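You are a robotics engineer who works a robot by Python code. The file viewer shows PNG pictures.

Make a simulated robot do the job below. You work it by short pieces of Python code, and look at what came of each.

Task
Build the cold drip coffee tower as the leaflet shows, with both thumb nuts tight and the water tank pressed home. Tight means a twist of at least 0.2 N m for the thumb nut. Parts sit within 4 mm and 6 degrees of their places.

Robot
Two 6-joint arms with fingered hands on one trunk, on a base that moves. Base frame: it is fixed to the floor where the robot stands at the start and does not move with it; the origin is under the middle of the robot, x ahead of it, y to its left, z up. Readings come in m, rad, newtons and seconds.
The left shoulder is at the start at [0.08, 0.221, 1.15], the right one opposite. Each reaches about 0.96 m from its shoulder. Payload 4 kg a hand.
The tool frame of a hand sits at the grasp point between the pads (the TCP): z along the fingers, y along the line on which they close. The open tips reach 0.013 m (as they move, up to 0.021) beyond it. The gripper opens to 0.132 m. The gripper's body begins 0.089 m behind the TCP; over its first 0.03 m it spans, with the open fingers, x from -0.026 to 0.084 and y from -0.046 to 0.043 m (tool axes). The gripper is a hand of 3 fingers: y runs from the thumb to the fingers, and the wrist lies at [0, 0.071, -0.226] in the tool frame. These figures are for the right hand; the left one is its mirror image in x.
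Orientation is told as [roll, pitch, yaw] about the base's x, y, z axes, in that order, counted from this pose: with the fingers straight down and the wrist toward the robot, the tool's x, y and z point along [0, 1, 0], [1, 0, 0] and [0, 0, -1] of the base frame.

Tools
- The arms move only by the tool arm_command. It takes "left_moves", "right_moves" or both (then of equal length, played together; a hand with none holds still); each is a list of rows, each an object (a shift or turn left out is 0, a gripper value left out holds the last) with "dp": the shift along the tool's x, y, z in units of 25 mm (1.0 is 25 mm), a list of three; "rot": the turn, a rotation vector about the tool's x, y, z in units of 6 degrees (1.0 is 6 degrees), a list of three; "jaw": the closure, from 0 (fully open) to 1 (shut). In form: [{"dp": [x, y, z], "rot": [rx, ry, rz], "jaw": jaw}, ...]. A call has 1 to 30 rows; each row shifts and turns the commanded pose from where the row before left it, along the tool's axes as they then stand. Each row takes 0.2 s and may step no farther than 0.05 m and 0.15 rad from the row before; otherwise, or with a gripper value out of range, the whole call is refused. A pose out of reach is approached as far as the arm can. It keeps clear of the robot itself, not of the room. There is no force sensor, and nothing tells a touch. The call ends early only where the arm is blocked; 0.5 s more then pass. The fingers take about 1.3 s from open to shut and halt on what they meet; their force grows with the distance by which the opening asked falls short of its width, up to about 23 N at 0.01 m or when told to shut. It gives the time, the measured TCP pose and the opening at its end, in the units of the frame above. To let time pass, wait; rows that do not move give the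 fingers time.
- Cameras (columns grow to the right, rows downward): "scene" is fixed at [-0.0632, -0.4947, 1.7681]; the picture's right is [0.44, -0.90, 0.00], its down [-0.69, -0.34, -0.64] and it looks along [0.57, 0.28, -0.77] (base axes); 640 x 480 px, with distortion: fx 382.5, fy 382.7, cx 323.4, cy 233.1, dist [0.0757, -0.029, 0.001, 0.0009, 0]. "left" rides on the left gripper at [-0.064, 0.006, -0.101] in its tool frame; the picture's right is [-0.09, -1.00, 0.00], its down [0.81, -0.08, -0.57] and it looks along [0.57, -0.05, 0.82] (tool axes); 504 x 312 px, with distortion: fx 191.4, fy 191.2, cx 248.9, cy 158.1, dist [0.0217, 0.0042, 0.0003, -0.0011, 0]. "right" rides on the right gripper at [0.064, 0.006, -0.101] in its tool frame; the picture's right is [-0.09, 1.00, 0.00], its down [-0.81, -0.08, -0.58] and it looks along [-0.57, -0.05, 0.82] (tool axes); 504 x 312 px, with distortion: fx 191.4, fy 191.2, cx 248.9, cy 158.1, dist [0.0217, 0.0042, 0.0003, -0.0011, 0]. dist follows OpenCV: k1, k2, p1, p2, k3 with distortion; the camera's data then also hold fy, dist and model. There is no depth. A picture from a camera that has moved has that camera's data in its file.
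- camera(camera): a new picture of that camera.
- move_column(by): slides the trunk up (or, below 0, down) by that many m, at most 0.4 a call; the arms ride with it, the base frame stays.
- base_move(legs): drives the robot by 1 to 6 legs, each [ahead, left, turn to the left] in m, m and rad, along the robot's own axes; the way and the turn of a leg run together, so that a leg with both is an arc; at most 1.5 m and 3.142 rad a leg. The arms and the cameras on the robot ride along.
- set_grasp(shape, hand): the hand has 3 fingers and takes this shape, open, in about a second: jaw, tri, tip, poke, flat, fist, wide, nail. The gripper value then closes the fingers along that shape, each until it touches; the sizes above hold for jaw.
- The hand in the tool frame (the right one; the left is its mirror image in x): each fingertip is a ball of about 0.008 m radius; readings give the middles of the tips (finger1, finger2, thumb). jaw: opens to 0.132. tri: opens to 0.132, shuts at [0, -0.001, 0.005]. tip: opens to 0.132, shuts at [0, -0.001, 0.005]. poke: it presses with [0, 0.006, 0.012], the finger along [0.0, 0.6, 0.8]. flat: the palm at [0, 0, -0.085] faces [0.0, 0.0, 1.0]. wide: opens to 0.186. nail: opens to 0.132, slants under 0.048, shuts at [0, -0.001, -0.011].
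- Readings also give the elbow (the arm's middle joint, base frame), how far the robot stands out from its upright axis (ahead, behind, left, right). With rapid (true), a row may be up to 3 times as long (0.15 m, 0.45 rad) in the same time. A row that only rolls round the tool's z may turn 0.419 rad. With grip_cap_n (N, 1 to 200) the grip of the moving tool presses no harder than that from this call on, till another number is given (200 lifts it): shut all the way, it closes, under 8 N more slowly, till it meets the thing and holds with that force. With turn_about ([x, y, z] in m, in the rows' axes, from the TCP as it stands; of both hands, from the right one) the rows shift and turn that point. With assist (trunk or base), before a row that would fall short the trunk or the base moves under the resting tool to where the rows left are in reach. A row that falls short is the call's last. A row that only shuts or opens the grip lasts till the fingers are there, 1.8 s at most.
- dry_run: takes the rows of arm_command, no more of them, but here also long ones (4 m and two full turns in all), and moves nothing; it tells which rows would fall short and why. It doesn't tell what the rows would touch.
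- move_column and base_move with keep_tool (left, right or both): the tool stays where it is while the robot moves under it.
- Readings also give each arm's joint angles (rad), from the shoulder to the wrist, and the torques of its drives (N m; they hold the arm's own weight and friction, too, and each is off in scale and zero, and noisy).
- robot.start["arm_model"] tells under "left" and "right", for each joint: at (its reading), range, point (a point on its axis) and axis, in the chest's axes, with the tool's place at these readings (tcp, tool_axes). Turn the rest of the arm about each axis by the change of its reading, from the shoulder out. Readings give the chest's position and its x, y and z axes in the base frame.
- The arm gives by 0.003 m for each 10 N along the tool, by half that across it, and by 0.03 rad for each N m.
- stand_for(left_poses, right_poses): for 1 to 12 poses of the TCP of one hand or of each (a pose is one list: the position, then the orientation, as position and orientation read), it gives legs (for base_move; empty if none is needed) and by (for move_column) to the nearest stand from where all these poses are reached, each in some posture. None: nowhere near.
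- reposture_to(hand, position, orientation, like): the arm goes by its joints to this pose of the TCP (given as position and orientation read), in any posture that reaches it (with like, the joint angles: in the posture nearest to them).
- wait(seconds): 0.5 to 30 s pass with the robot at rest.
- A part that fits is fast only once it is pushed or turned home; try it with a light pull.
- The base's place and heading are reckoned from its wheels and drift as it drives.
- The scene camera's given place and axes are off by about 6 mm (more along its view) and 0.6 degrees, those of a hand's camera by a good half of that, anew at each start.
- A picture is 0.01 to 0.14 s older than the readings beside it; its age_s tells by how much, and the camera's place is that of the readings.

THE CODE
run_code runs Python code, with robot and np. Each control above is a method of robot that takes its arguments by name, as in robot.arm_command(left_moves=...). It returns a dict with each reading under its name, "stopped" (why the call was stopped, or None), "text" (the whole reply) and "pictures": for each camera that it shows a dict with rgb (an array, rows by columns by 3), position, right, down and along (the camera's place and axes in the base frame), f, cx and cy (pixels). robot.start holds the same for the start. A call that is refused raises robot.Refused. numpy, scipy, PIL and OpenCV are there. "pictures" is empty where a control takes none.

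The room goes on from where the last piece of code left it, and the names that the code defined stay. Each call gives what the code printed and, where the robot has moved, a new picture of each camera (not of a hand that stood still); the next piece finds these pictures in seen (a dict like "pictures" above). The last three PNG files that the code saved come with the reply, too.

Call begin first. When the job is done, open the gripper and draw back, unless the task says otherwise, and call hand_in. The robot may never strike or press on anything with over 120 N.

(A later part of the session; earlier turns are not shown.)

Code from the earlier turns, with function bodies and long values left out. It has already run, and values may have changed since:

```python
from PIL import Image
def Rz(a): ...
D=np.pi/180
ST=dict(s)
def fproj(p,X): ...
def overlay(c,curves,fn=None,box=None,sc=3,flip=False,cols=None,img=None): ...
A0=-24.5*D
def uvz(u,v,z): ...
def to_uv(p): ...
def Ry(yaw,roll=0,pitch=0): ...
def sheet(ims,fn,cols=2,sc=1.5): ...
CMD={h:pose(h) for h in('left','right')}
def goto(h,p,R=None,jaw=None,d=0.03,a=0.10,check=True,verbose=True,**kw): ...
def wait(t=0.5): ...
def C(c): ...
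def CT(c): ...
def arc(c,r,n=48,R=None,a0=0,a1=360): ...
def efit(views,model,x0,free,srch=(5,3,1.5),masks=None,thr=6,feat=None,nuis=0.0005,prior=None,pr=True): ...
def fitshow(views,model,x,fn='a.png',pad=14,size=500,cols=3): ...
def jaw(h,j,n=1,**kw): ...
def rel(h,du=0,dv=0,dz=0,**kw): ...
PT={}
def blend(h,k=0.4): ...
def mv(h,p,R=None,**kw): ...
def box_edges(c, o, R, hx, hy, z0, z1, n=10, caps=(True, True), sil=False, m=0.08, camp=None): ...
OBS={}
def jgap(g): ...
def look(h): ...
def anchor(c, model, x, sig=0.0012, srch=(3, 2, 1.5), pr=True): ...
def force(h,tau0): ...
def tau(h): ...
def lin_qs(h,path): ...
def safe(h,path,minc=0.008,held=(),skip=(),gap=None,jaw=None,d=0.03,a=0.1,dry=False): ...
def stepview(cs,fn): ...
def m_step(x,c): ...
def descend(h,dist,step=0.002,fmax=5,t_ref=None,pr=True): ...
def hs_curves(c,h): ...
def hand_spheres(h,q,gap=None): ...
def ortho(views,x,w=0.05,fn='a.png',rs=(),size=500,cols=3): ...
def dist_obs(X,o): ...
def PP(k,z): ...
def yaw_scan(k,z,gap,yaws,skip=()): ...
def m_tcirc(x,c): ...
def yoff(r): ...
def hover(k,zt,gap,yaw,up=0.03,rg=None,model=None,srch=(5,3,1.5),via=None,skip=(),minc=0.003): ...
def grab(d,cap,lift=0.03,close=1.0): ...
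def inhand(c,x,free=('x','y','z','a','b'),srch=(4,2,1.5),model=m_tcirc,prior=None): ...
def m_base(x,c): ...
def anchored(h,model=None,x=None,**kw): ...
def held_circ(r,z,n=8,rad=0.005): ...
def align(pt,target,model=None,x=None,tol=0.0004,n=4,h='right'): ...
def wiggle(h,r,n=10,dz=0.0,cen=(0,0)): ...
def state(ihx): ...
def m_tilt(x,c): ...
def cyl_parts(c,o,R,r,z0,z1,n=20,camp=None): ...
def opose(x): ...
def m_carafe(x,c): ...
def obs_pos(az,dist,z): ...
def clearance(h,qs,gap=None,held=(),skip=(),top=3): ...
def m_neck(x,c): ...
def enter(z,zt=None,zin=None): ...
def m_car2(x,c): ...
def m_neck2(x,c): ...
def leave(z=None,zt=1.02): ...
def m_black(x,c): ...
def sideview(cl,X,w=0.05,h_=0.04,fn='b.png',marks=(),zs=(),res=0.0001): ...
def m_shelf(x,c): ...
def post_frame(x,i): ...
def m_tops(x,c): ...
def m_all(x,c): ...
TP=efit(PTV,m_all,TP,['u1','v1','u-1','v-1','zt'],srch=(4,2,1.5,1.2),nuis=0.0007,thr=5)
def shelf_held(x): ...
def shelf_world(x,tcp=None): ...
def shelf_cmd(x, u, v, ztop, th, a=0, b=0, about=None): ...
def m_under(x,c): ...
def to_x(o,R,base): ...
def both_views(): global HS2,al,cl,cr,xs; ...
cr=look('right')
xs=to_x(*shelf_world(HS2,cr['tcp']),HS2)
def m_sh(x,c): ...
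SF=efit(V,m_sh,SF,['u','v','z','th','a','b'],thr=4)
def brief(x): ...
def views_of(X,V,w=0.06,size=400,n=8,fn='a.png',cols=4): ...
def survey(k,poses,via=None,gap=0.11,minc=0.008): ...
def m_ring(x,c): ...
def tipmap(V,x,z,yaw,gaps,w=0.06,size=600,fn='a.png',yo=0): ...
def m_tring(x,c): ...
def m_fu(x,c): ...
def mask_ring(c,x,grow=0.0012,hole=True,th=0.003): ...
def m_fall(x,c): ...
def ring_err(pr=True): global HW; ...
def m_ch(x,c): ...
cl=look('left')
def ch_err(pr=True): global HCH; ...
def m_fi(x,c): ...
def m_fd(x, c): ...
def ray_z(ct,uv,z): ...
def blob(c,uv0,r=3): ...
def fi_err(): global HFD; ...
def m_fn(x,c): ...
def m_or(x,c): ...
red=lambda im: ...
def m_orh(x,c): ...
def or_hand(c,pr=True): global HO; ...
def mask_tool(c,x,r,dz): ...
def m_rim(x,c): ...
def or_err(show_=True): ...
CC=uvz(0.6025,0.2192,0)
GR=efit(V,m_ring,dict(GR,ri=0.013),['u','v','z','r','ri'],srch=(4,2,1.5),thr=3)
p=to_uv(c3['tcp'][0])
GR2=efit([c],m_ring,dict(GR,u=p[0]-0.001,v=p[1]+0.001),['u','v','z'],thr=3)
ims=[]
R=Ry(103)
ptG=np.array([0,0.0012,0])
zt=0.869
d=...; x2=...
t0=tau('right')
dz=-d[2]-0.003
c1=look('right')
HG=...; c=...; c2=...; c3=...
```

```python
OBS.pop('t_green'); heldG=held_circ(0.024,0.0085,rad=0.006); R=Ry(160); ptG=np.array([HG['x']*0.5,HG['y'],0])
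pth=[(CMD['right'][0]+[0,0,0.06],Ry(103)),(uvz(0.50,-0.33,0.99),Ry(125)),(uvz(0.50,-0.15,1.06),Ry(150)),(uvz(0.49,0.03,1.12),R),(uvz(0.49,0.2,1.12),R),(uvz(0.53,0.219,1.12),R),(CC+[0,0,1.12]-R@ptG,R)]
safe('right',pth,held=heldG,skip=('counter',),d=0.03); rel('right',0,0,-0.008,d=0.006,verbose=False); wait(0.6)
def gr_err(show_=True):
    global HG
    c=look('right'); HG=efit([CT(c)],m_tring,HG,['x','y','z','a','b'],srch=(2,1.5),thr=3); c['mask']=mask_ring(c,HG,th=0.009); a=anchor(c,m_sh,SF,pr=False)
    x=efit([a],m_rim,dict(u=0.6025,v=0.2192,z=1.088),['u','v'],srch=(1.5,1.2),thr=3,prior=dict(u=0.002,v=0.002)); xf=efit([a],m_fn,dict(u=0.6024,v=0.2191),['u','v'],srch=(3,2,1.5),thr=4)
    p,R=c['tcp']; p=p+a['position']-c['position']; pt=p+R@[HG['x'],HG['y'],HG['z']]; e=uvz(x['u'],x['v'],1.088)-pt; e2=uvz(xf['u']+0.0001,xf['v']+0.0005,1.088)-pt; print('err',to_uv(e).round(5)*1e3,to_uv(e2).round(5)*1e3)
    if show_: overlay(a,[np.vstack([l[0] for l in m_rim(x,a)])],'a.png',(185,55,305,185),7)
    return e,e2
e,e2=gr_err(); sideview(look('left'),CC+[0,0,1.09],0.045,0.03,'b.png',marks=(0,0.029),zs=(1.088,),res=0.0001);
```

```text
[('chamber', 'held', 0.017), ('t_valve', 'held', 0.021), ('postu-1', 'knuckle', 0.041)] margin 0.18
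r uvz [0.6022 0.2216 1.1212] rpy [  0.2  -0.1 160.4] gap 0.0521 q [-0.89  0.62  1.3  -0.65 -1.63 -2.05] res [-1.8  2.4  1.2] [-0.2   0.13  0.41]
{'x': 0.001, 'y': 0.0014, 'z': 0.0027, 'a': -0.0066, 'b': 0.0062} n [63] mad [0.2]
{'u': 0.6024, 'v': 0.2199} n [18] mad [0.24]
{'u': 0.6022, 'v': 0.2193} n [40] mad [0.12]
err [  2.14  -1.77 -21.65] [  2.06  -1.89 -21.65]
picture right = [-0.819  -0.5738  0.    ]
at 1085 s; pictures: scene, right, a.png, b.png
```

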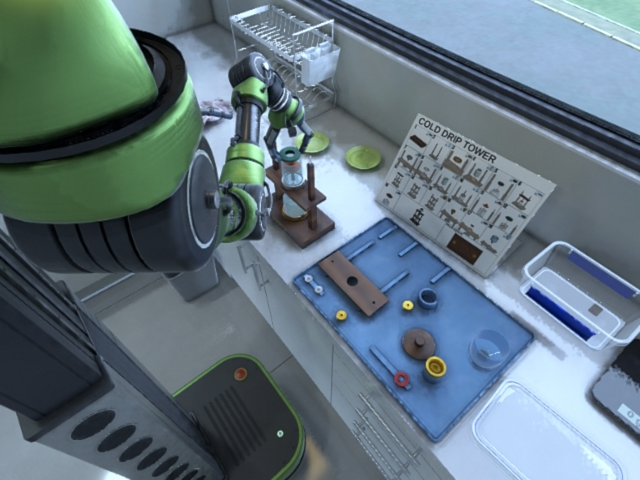

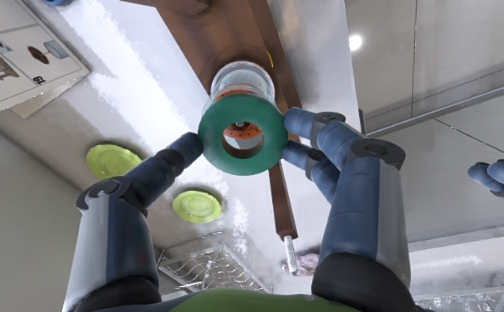

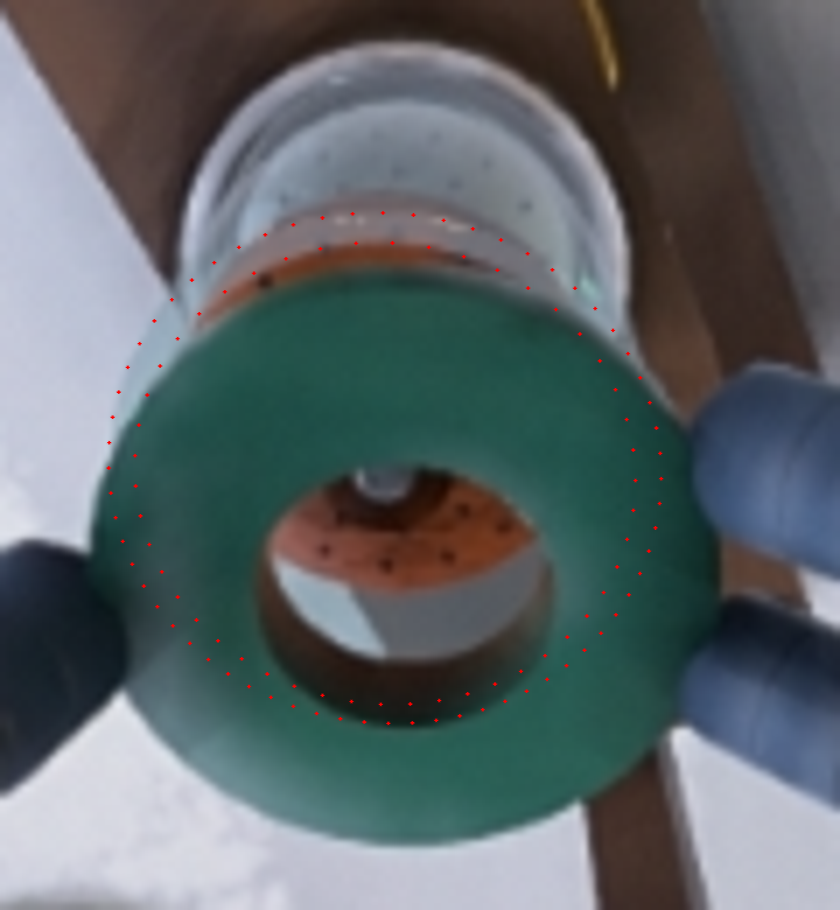

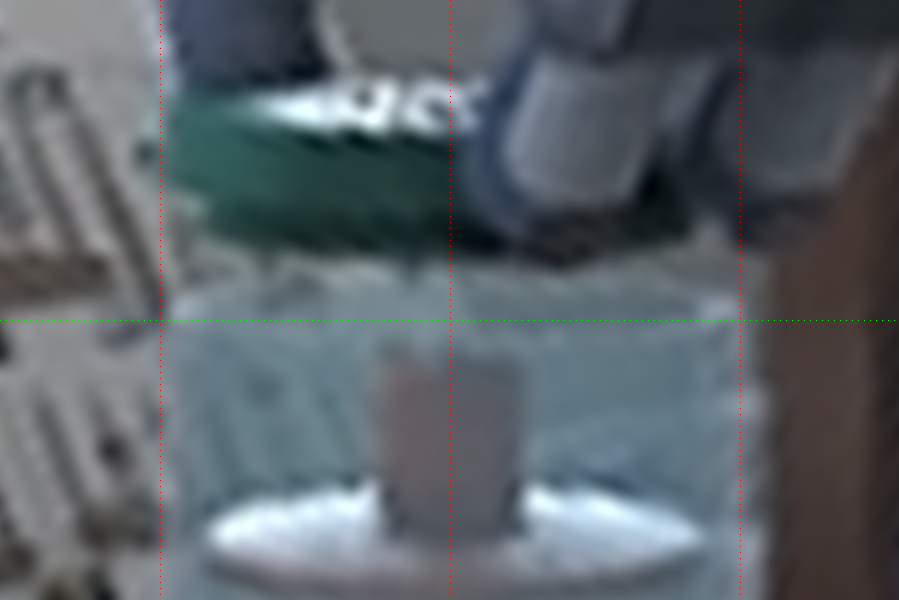

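```python
rel('right',0.0018,-0.002,-0.006,d=0.003,verbose=False); wait(0.6); e,e2=gr_err()
e=(e+e2)/2+uvz(-0.0002,-0.0005,0)
if np.linalg.norm(e[:2])>0.0005: goto('right',CMD['right'][0]+[0.6*e[0],0.6*e[1],0],verbose=False); wait(0.6); e,e2=gr_err()
t0=tau('right'); im1=sideview(look('left'),CC+[0,0,1.09],0.04,0.025,None,marks=(0,0.029),zs=(1.088,),res=0.0001)
ok=descend('right',0.014,0.0015,2,t0); e,e2=gr_err()
im2=sideview(look('left'),CC+[0,0,1.09],0.04,0.025,None,marks=(0,0.029),zs=(1.088,),res=0.0001); sheet([im1,im2],'b.png',2,1)
```

```text
{'x': 0.0009, 'y': 0.0014, 'z': 0.0028, 'a': -0.0094, 'b': 0.0056} n [62] mad [0.14]
{'u': 0.6025, 'v': 0.2192} n [0] mad [None]
{'u': 0.6023, 'v': 0.2189} n [40] mad [0.14]
err [  0.01   0.53 -15.33] [ -0.08   0.69 -15.33]
picture right = [-0.819  -0.5738  0.    ]
down 1.5 z 1.1048 F [ 0.3 -0.3 -0.4] res [-2.4  2.4 -0.2]
down 3.0 z 1.1026 F [ 0.5 -0.1 -0.3] res [-1.1  2.5 -0.9]
down 4.5 z 1.1024 F [ 0.3 -0.2 -0.1] res [-1.1  2.   0.4]
down 6.0 z 1.1002 F [ 0.2  0.1 -0.8] res [-1.6  0.6 -0.3]
down 7.5 z 1.0998 F [ 0.5 -0.4 -2.7] res [-1.7  0.4  0.8]
{'x': 0.0009, 'y': 0.0012, 'z': 0.0023, 'a': -0.0129, 'b': 0.0025} n [62] mad [0.1]
{'u': 0.6025, 'v': 0.2192} n [0] mad [None]
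{'u': 0.6021, 'v': 0.2187} n [40] mad [0.13]
err [ 0.58  1.01 -9.91] [ 0.27  1.02 -9.91]
picture right = [-0.8188 -0.5741  0.    ]
at 1092 s; pictures: scene, right, a.png, b.png
```

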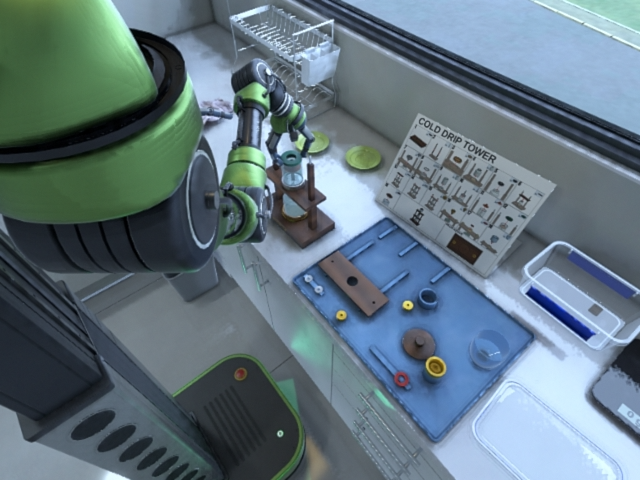

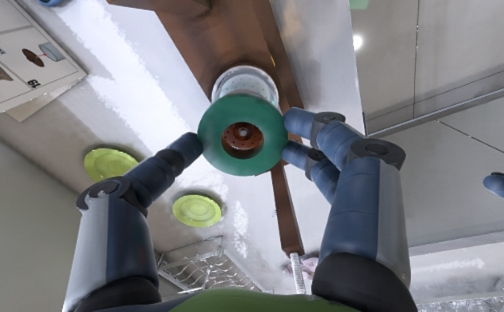

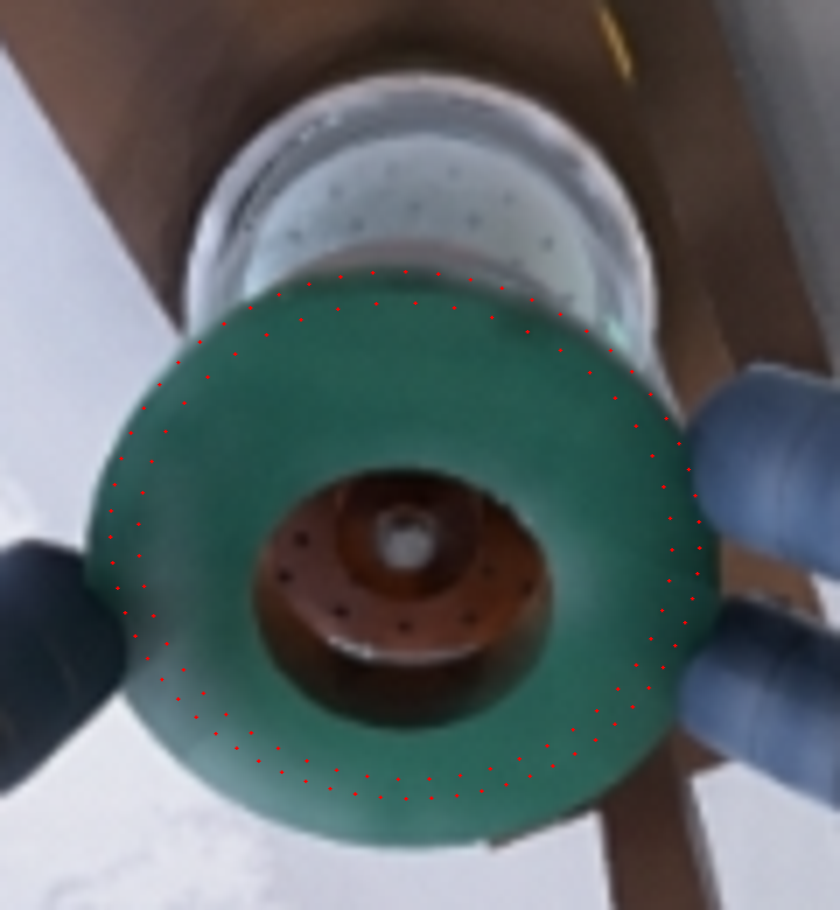

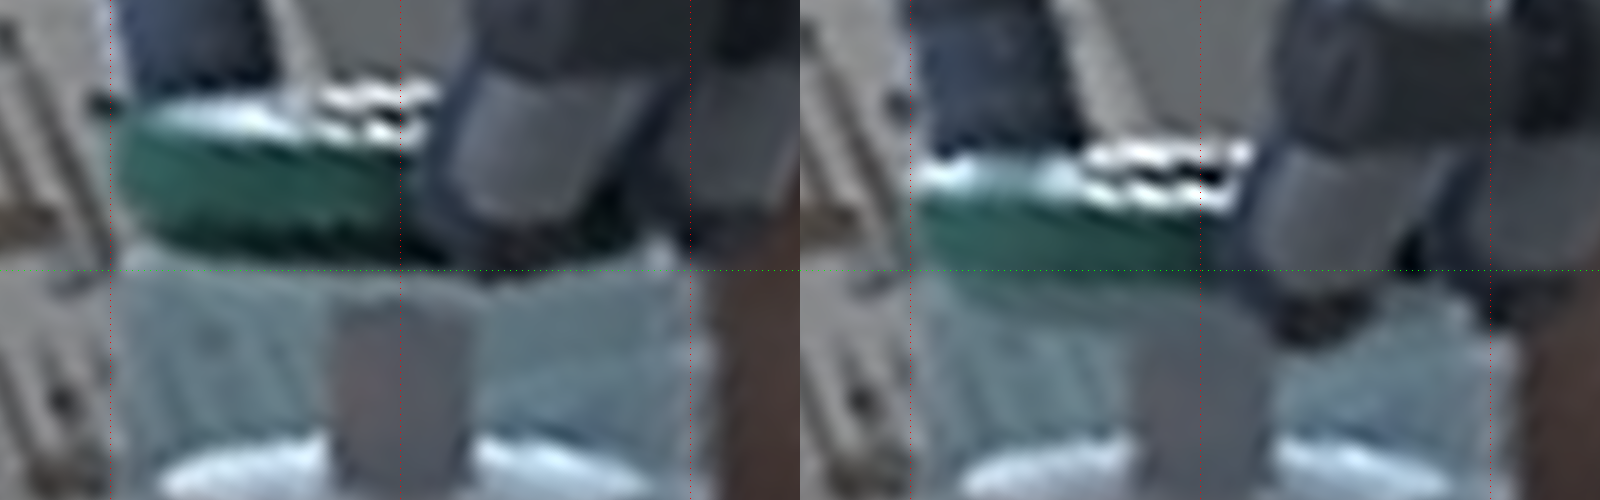

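```python
jaw('right',jgap(0.085),2); blend('right',0.6); wait(0.5)
rel('right',0,0,0.025,d=0.008,verbose=False); wait(0.5); V=[anchored('right',m_sh,SF)]
sideview(look('left'),CC+[0,0,1.06],0.045,0.055,'b.png',marks=(0,0.029),zs=(1.088,),res=0.00012)
mv('right',CC+uvz(0.01,0.02,1.14),Ry(150),d=0.015,verbose=False); wait(0.6); V.append(anchored('right',m_sh,SF))
mv('right',CC+uvz(-0.03,0.0,1.135),Ry(155),d=0.015,verbose=False); wait(0.6); V.append(anchored('right',m_sh,SF))
GN=efit(V,m_ring,dict(GR,u=0.6025,v=0.219,z=1.097,a=0,b=0),['u','v','z','a','b'],srch=(3,2,1.5),thr=3,nuis=0.0003); fitshow(V,m_ring,GN,'a.png',size=600,pad=15); VGN=V
OBS['chamber']=('cyl',CC,0.0295,1.01,1.098)
```

```text
gap 0.0838 [[0.0115, 0.05, 0.0061], [-0.0118, 0.0499, 0.0051], [-0.0003, -0.0514, 0.004]]
anchor right [ 0.3 -0.  -0.2]
picture right = [-0.819  -0.5738  0.    ]
anchor right [-0.1  0.2  0.6]
anchor right [-1.  -0.4  1. ]
{'u': 0.6024, 'v': 0.2189, 'z': 1.0975, 'a': -0.0072, 'b': 0.02} n [82, 84, 79] mad [0.11, 0.12, 0.14]
at 1100 s; pictures: scene, right, b.png, a.png
```

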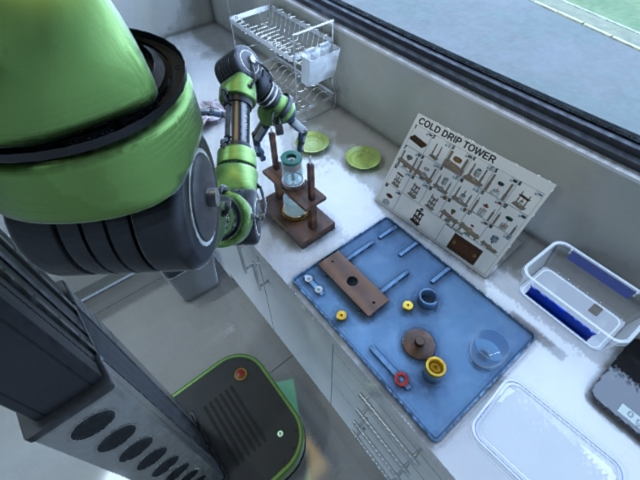

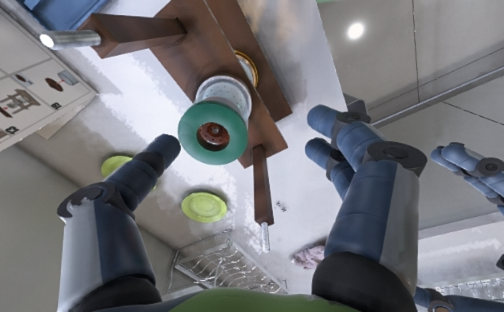

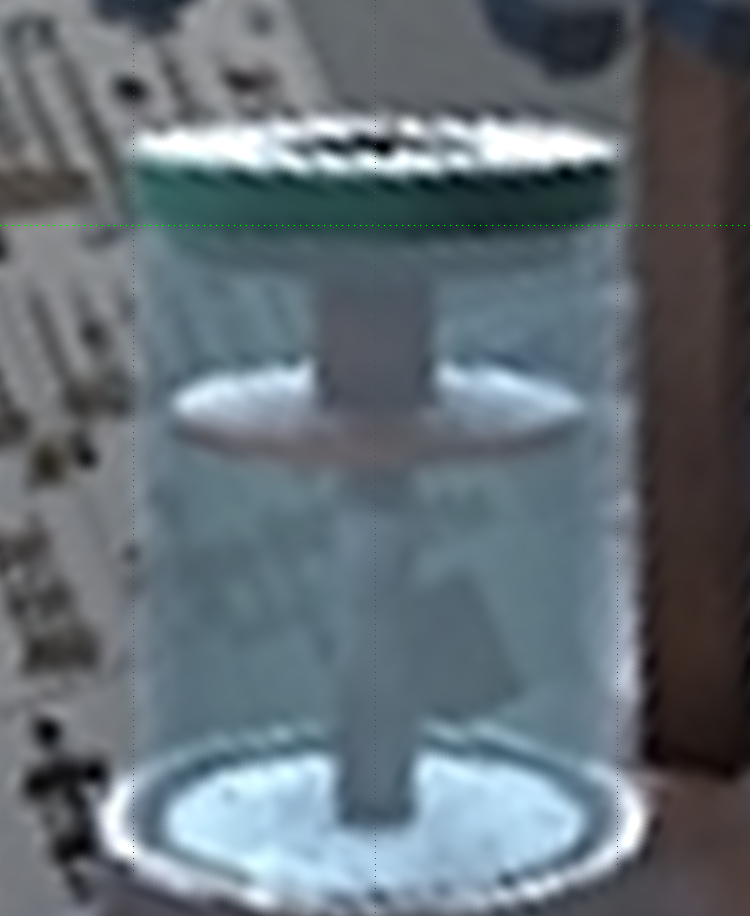

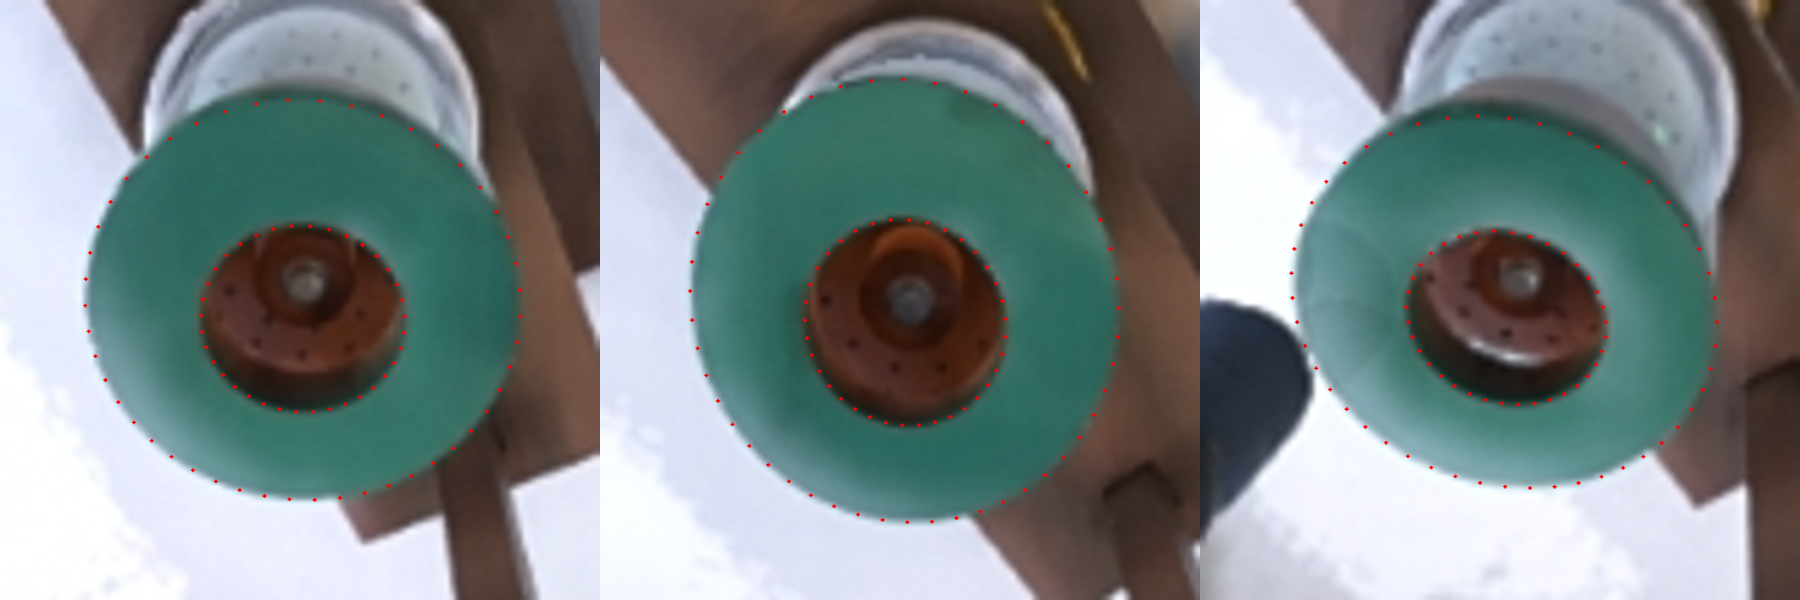

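```python
V=[]
for (du,dv,z,yaw) in[(-0.03,-0.0,1.20,165),(0.0,0.05,1.20,178),(0.0,-0.07,1.20,178),(-0.03,-0.11,1.20,160),(0.02,-0.04,1.21,150)]:
    safe('right',[(CC+uvz(du,dv,z),Ry(yaw))],gap=0.11,jaw=jgap(0.11),d=0.02); wait(0.6); V.append(anchored('right',m_sh,SF))
VST=V
def m_studs(x,c):
    L=[]
    for i in(1,-1):
        top,R=post_frame(x,i); L+=box_edges(c,top,R,0.007,0.007,-0.10,0,10,caps=(False,True))+[arc(top+R@[0,0,x['hs']],x['rs'],12,R)]
        P=cyl_parts(c,top,R,x['rs'],0.004,x['hs'],12); L+=[P['s1'],P['s2']]
    return L
T2={k:v for k,v in TP.items() if k!='_off'}; T2.update(hs=0.026,rs=0.003,zt=1.129)
T2=efit(V,m_studs,T2,['u1','v1','u-1','v-1','zt','hs','rs'],srch=(3,2,1.5),thr=4,nuis=0.0004); print(T2['_off'].round(4))
ims=[]
for i in(1,-1):
    X=uvz(T2['u%d'%i],T2['v%d'%i],1.138)
    for k,c in enumerate(V):
        uv,z=fproj(c,X); r=0.025*c['f']/z; ims.append(overlay(c,[np.vstack([l[0] for l in m_studs(T2,c)])+T2['_off'][k]],None,(uv[0]-r,uv[1]-r,uv[0]+r,uv[1]+r),360/(2*r)))
sheet(ims,'a.png',5,1)
```

```text
[('chamber', 'tip', 0.046), ('postu-1', 'tip', 0.049), ('postu1', 'tip', 0.079)] margin 0.22
r uvz [0.5721 0.2196 1.1985] rpy [  0.2  -0.1 165. ] gap 0.1094 q [-0.92  0.63  1.53 -0.66 -1.79 -2.23] res [-0.4  0.4 -1.5] [-0.19  0.17 -0.01]
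anchor right [-0.5 -1.   0.7]
[('postu1', 'tip', 0.061), ('chamber', 'tip', 0.089), ('postu-1', 'tip', 0.09)] margin 0.28
r uvz [0.6038 0.2692 1.1994] rpy [  0.1   0.  178. ] gap 0.1094 q [-0.92  0.74  1.31 -0.56 -1.6  -2.34] res [ 1.3  0.  -0.6] [-0.06  0.   -0.  ]
anchor right [ 0.3 -1.1  0.1]
[('postu-1', 'tip', 0.059), ('postu1', 'tip', 0.07), ('chamber', 'tip', 0.095)] margin 0.31
r uvz [0.603  0.1491 1.2007] rpy [ -0.3   0.2 177.9] gap 0.1094 q [-0.78  0.52  1.73 -0.49 -1.7  -2.53] res [ 0.5 -0.1  0.7] [ 0.28 -0.24 -0.06]
anchor right [ 0.8 -1.1  1.1]
[('postu-1', 'tip', 0.048), ('chamber', 'tip', 0.109), ('other', 'elbow', 0.149)] margin 0.13
r uvz [0.5724 0.1092 1.199 ] rpy [ -0.1  -0.1 160.2] gap 0.1094 q [-0.78  0.46  1.84 -0.66 -1.88 -2.35] res [-0.1  0.  -1. ] [0.09 0.09 0.23]
anchor right [ 0.3 -0.5 -0.6]
[('postu-1', 'tip', 0.051), ('postu1', 'tip', 0.086), ('chamber', 'tip', 0.098)] margin 0.13
r uvz [0.6202 0.1789 1.2121] rpy [  0.2  -0.4 149.9] gap 0.1094 q [-0.82  0.7   1.45 -0.71 -1.87 -2.12] res [-2.3 -0.3  2.1] [ 0.05  0.43 -0.08]
anchor right [ 0.  -1.7  1.8]
{'u1': 0.6005, 'v1': 0.3053, 'u-1': 0.6034, 'v-1': 0.1352, 'zt': 1.1261, 'hs': 0.0285, 'rs': 0.0023} n [137, 68, 139, 140, 133] mad [0.25, 0.24, 0.35, 0.27, 0.24]
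[[ 0.0006 -0.0002 -0.0002]
 [-0.0001 -0.0001 -0.0001]
 [-0.0001  0.0005  0.0001]
 [ 0.0002 -0.0003  0.0005]
 [-0.      0.0005 -0.0003]]
at 1110 s; pictures: scene, right, a.png
```

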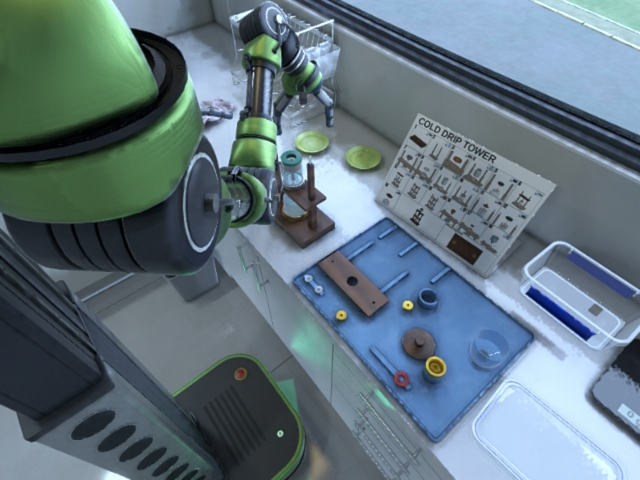

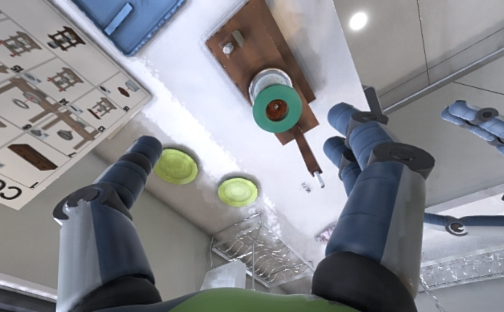

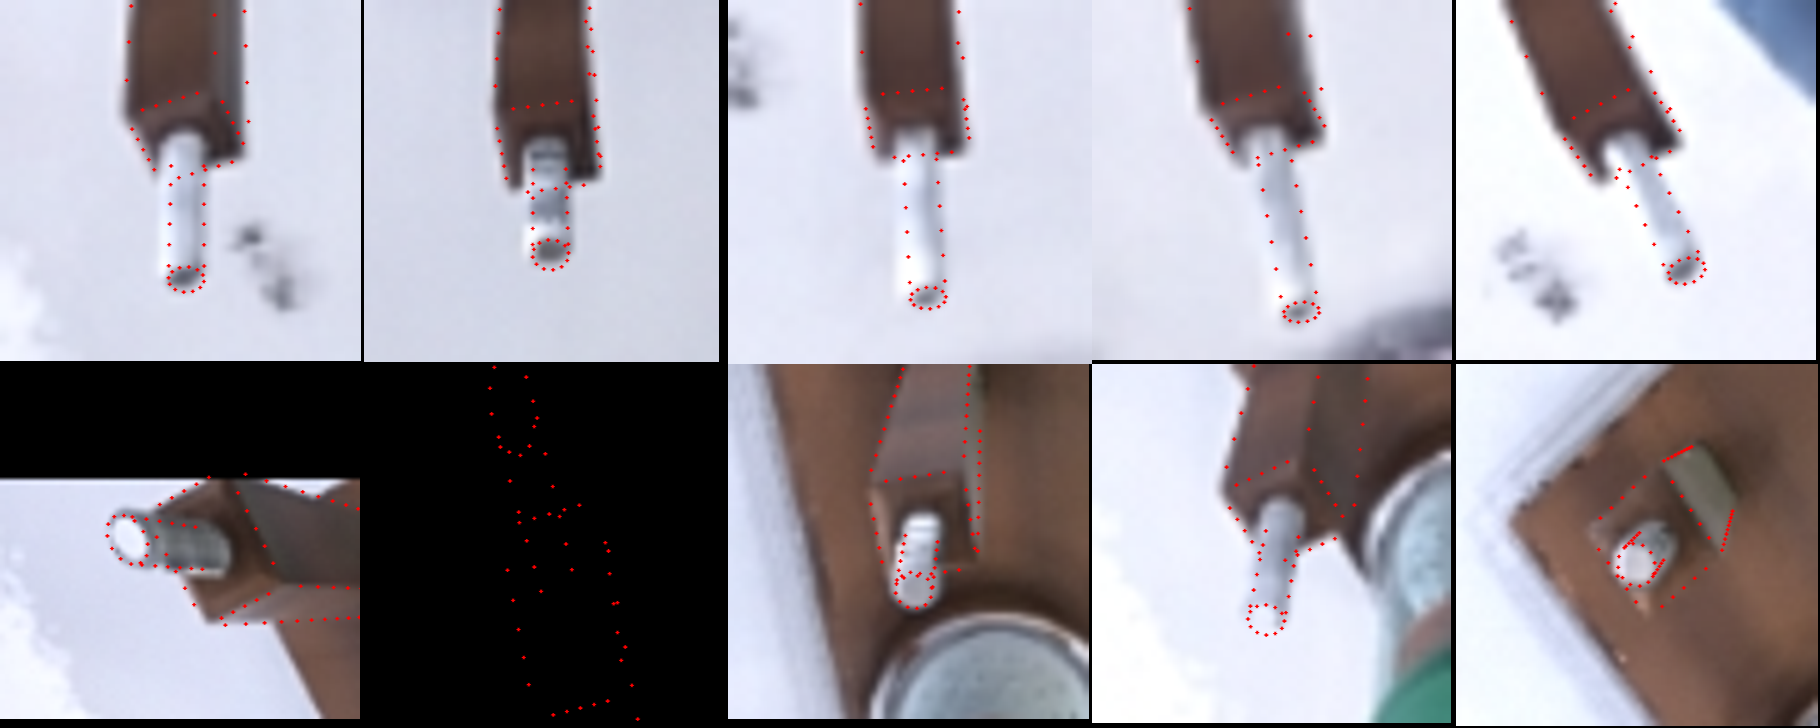

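```python
T2.pop('_off'); PT['top']=dict(u=0.568,v=-0.085,z=0.874,r=0.04)
V=survey('top',[(-0.02,-0.05,0.98,170),(0.03,-0.08,0.96,165),(0.0,-0.022,0.93,178)],via=[(uvz(0.58,0.05,1.20),Ry(160)),(uvz(0.56,-0.08,1.12),Ry(165))],gap=0.11); VTS=V
TS_=dict(u=0.568,v=-0.085,z=0.874,th=0.0,W=0.076,L=0.21,rc=0.016,h=0.007,sq=False,a=0,b=0)
fitshow(V,m_shelf,TS_,'a.png',size=600)
```

```text
[('postu-1', 'tip', 0.059), ('t_top', 'tip', 0.093), ('t_nut1', 'tip', 0.095)] margin 0.13
r uvz [ 0.5483 -0.135   0.9791] rpy [  0.2   0.1 169.9] gap 0.1096 q [-0.27 -0.15  1.93 -0.31 -1.14 -2.66] res [ 0.3  0.  -0.9] [-0.18 -0.03 -0.14]
[('t_top', 'tip', 0.073), ('holderF', 'tip', 0.078), ('t_nut1', 'tip', 0.085)] margin 0.34
r uvz [ 0.5975 -0.1645  0.9593] rpy [ -0.5  -0.1 165.1] gap 0.1096 q [-0.16 -0.04  1.76 -0.3  -1.08 -2.66] res [-0.5  0.5 -0.7] [ 0.51 -0.08  0.1 ]
[('t_top', 'tip', 0.049), ('t_nut1', 'tip', 0.049), ('counter', 'tip', 0.067)] margin 0.27
r uvz [ 0.5686 -0.1079  0.9294] rpy [  0.1  -0.1 177.9] gap 0.1096 q [-0.3  -0.09  1.73 -0.26 -0.98 -2.73] res [ 0.6 -0.9 -0.6] [-0.06  0.06 -0.12]
at 1118 s; pictures: scene, right, a.png
```

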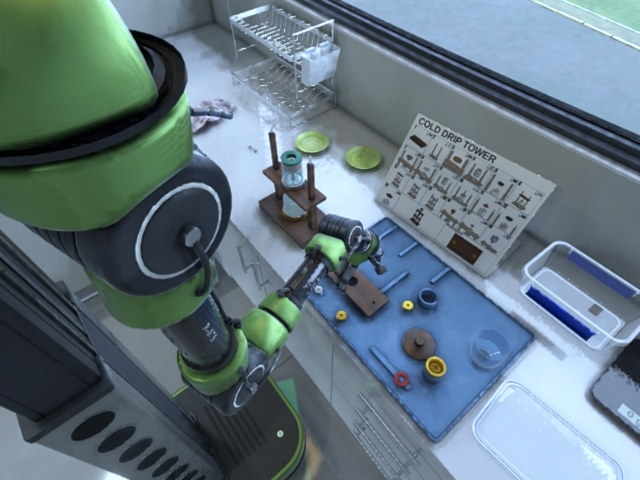

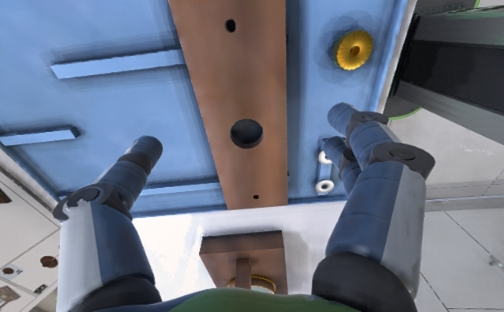

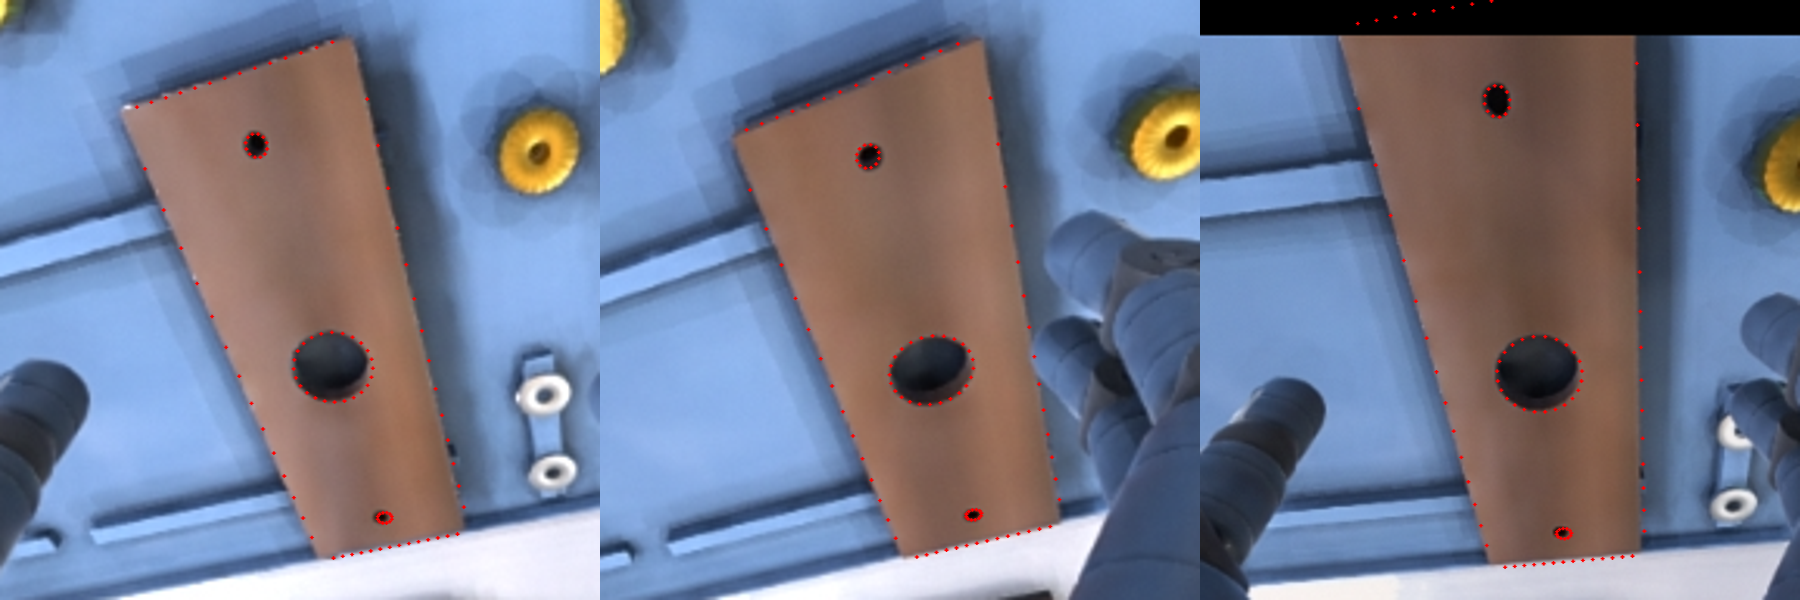

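```python
TS_=efit(VTS,m_shelf,TS_,['u','v','z','th','rc','h','W','L'],srch=(3,2,1.5),thr=4); TS_.pop('_off')
OFT=-0.022; Rm=Rz(A0+TS_['th']); Rg=Ry(180+TS_['th']/D); pg=uvz(TS_['u'],TS_['v'],TS_['z']-0.002)+Rm@[0,OFT,0]
safe('right',[(pg+[0,0,0.03],Rg)],jaw=jgap(0.086),gap=0.086,d=0.015); jaw('right',jgap(0.086),1); wait(0.6)
c=look('right'); x=efit([c],m_shelf,TS_,['u','v','z','th'],srch=(3,2,1.5),thr=4)
d=uvz(x['u'],x['v'],x['z']-0.0018)+Rm@[0,OFT,0]-c['tcp'][0]; print(to_uv(d)*1e3)
safe('right',[(CMD['right'][0]+d,Rg)],dry=True,skip=('t_top',))
cs=grab(d,23,lift=0.03)
HT=dict(x=OFT,y=0,z=-0.001,a=0,b=0,th=np.pi/2,**{k:TS_[k] for k in('W','L','rc','h','sq')})
for c in cs: HT=inhand(c,HT,free=('x','y','z','a','b','th'),model=m_shelf)
```

```text
{'u': 0.5686, 'v': -0.0848, 'z': 0.8732, 'th': -0.0076, 'rc': 0.0158, 'h': 0.0069, 'W': 0.0761, 'L': 0.2101} n [103, 90, 89] mad [0.15, 0.12, 0.12]
[('t_top', 'tip', 0.017), ('t_nut1', 'tip', 0.032), ('counter', 'tip', 0.038)] margin 0.26
r uvz [ 0.5679 -0.1059  0.9018] rpy [  0.2  -0.2 179.4] gap 0.0912 q [-0.3  -0.08  1.64 -0.26 -0.9  -2.74] res [-0.6  0.9  0.6] [-0.23  0.23 -0.13]
gap 0.0869 [[0.0117, 0.0505, 0.0057], [-0.0126, 0.052, 0.0066], [0.0, -0.052, 0.0042]]
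{'u': 0.5688, 'v': -0.0851, 'z': 0.874, 'th': -0.0081} n [90] mad [0.12]
[  0.0868  -1.0487 -30.1317]
[('counter', 'tip', 0.008), ('t_nut1', 'dip', 0.016), ('t_wash2', 'dip', 0.044)] margin 0.27
r uvz [ 0.5694 -0.1071  0.8702] rpy [  0.2  -0.1 179.4] gap 0.0863 q [-0.3  -0.07  1.53 -0.28 -0.81 -2.71] res [ 1.1  0.4 -1.1] [-0.14  0.02 -0.08]
gap 0.0696 [[0.0122, 0.0439, 0.0046], [-0.0122, 0.0446, 0.0042], [-0.0002, -0.0417, 0.0035]]
r uvz [ 0.57   -0.1078  0.9002] rpy [  0.3  -0.2 179.4] gap 0.0696 q [-0.3  -0.08  1.63 -0.26 -0.9  -2.74] res [ 1.7 -0.3 -1.1] [-0.25  0.14 -0.08]
[[0.0122, 0.0439, 0.0046], [-0.0122, 0.0446, 0.0042], [-0.0002, -0.0417, 0.0035]]
{'x': -0.0228, 'y': 0.0009, 'z': -0.0022, 'a': 0.0015, 'b': -0.0032, 'th': 1.5721} n [87] mad [0.12]
{'x': -0.0229, 'y': 0.0019, 'z': -0.0026, 'a': 0.0133, 'b': -0.0031, 'th': 1.5712} n [83] mad [0.14]
{'x': -0.0232, 'y': 0.002, 'z': -0.0017, 'a': 0.0131, 'b': 0.0127, 'th': 1.5694} n [82] mad [0.22]
at 1127 s; pictures: scene, right, b.png, c.png
```

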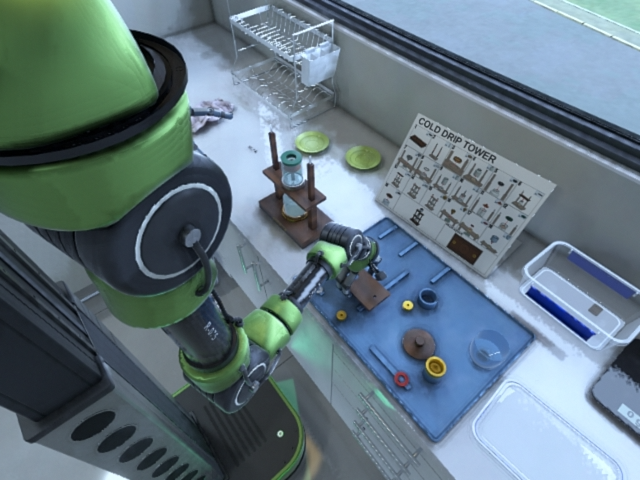

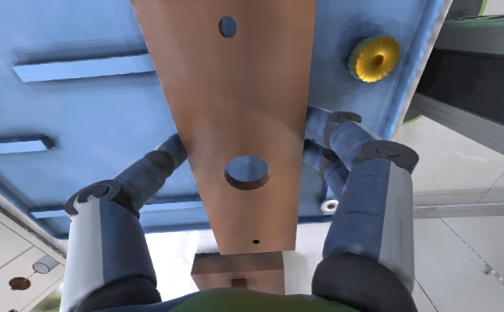

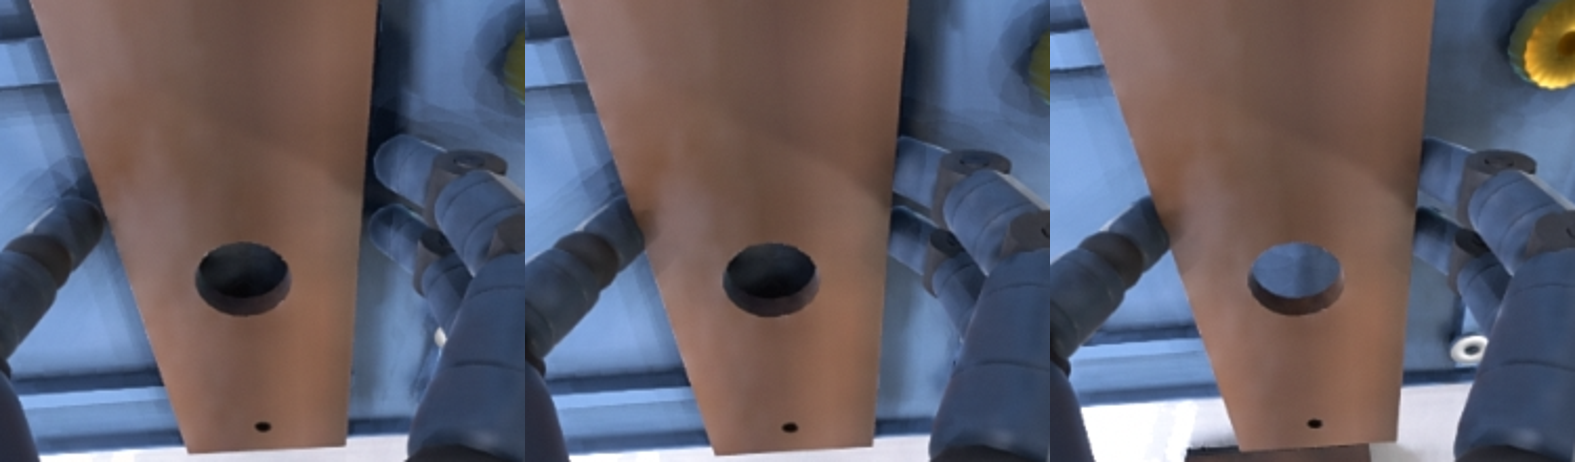

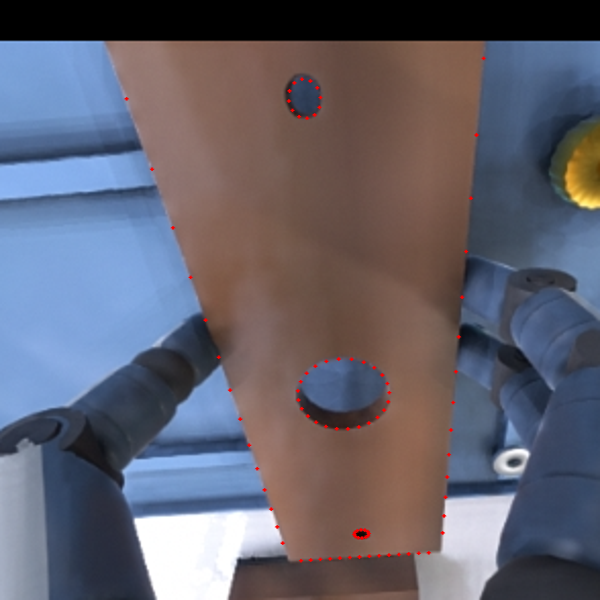

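```python
OBS.pop('t_top'); heldT=shelf_held(HT)
for i in(1,-1): OBS['postu%d'%i]=(uvz(T2['u%d'%i],T2['v%d'%i],0.88),uvz(T2['u%d'%i],T2['v%d'%i],1.148),0.01)
SU,SV,STH=(T2['u1']+T2['u-1'])/2,(T2['v1']+T2['v-1'])/2-0.0006,0.0155
p,R=shelf_cmd(HT,SU,SV,1.195,STH)
safe('right',[(CMD['right'][0]+[0,0,0.13],Rg),(uvz(0.59,-0.09,1.20),Rg),(p,R)],held=heldT,d=0.025); wait(1.0)
HT=inhand(look('right'),HT,free=('x','y','z','a','b','th'),model=m_shelf)
p,R=shelf_cmd(HT,SU,SV,1.174,STH); goto('right',p,R,d=0.008); wait(0.6)
def ts_views():
    global cl,cr,HT,xs
    cl=look('left'); cr=look('right'); HT=efit([CT(cr)],m_shelf,HT,['x','y','z','a','b','th'],srch=(2,1.5),thr=4)
    xs=to_x(*shelf_world(HT,cr['tcp']),HT); print({k:round(float(xs[k]),4) for k in('u','v','z','a','b','th')})
    o,R=opose(HT); R=R@Rz(HT['th']); ct=CT(cr); s_=1 if (R@[0,1,0])[0]>0 else -1; hc=o+R@[0,s_*0.085,0]
    uv=fproj(ct,hc)[0]; im=overlay(ct,[arc(hc,0.0035,24,R)[0],arc(hc+R@[0,0,-0.012],0.0035,24,R)[0]],None,(uv[0]-15,uv[1]-15,uv[0]+15,uv[1]+15),20)
    ims=[im]+[sideview(cl,uvz(T2['u%d'%i],T2['v%d'%i],1.15),0.03,0.03,None,marks=(0,),zs=(1.127,1.155),res=0.0001) for i in(1,-1)]; sheet(ims,'a.png',3,1)
ts_views()
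```

```text
[('postu1', 'held', 0.021), ('postu-1', 'held', 0.021), ('t_nut1', 'tip', 0.052)] margin 0.08
r uvz [0.6059 0.1988 1.1929] rpy [  -0.7   -0.6 -179.1] gap 0.0695 q [-0.82  0.6   1.57 -0.47 -1.64 -2.49] res [ 1.6  2.3 -0.1] [-0.04 -0.18 -0.06]
{'x': -0.0235, 'y': 0.0018, 'z': -0.0016, 'a': 0.0102, 'b': 0.0213, 'th': 1.5703} n [82] mad [0.13]
r uvz [0.6042 0.1958 1.1711] rpy [  -1.    -0.3 -179. ] gap 0.0695 q [-0.82  0.56  1.57 -0.47 -1.59 -2.47] res [ 0.  -0.4 -0.8] [-0.24 -0.3   0.05]
{'x': -0.0234, 'y': 0.0019, 'z': -0.0016, 'a': 0.012, 'b': 0.0209, 'th': 1.5704} n [82] mad [0.13]
{'u': 0.6026, 'v': 0.2192, 'z': 1.1736, 'a': -0.0035, 'b': -0.0072, 'th': 0.0163}
picture right = [-0.7024 -0.7117  0.    ]
picture right = [-0.882  -0.4712  0.    ]
at 1136 s; pictures: scene, right, c.png, a.png
```

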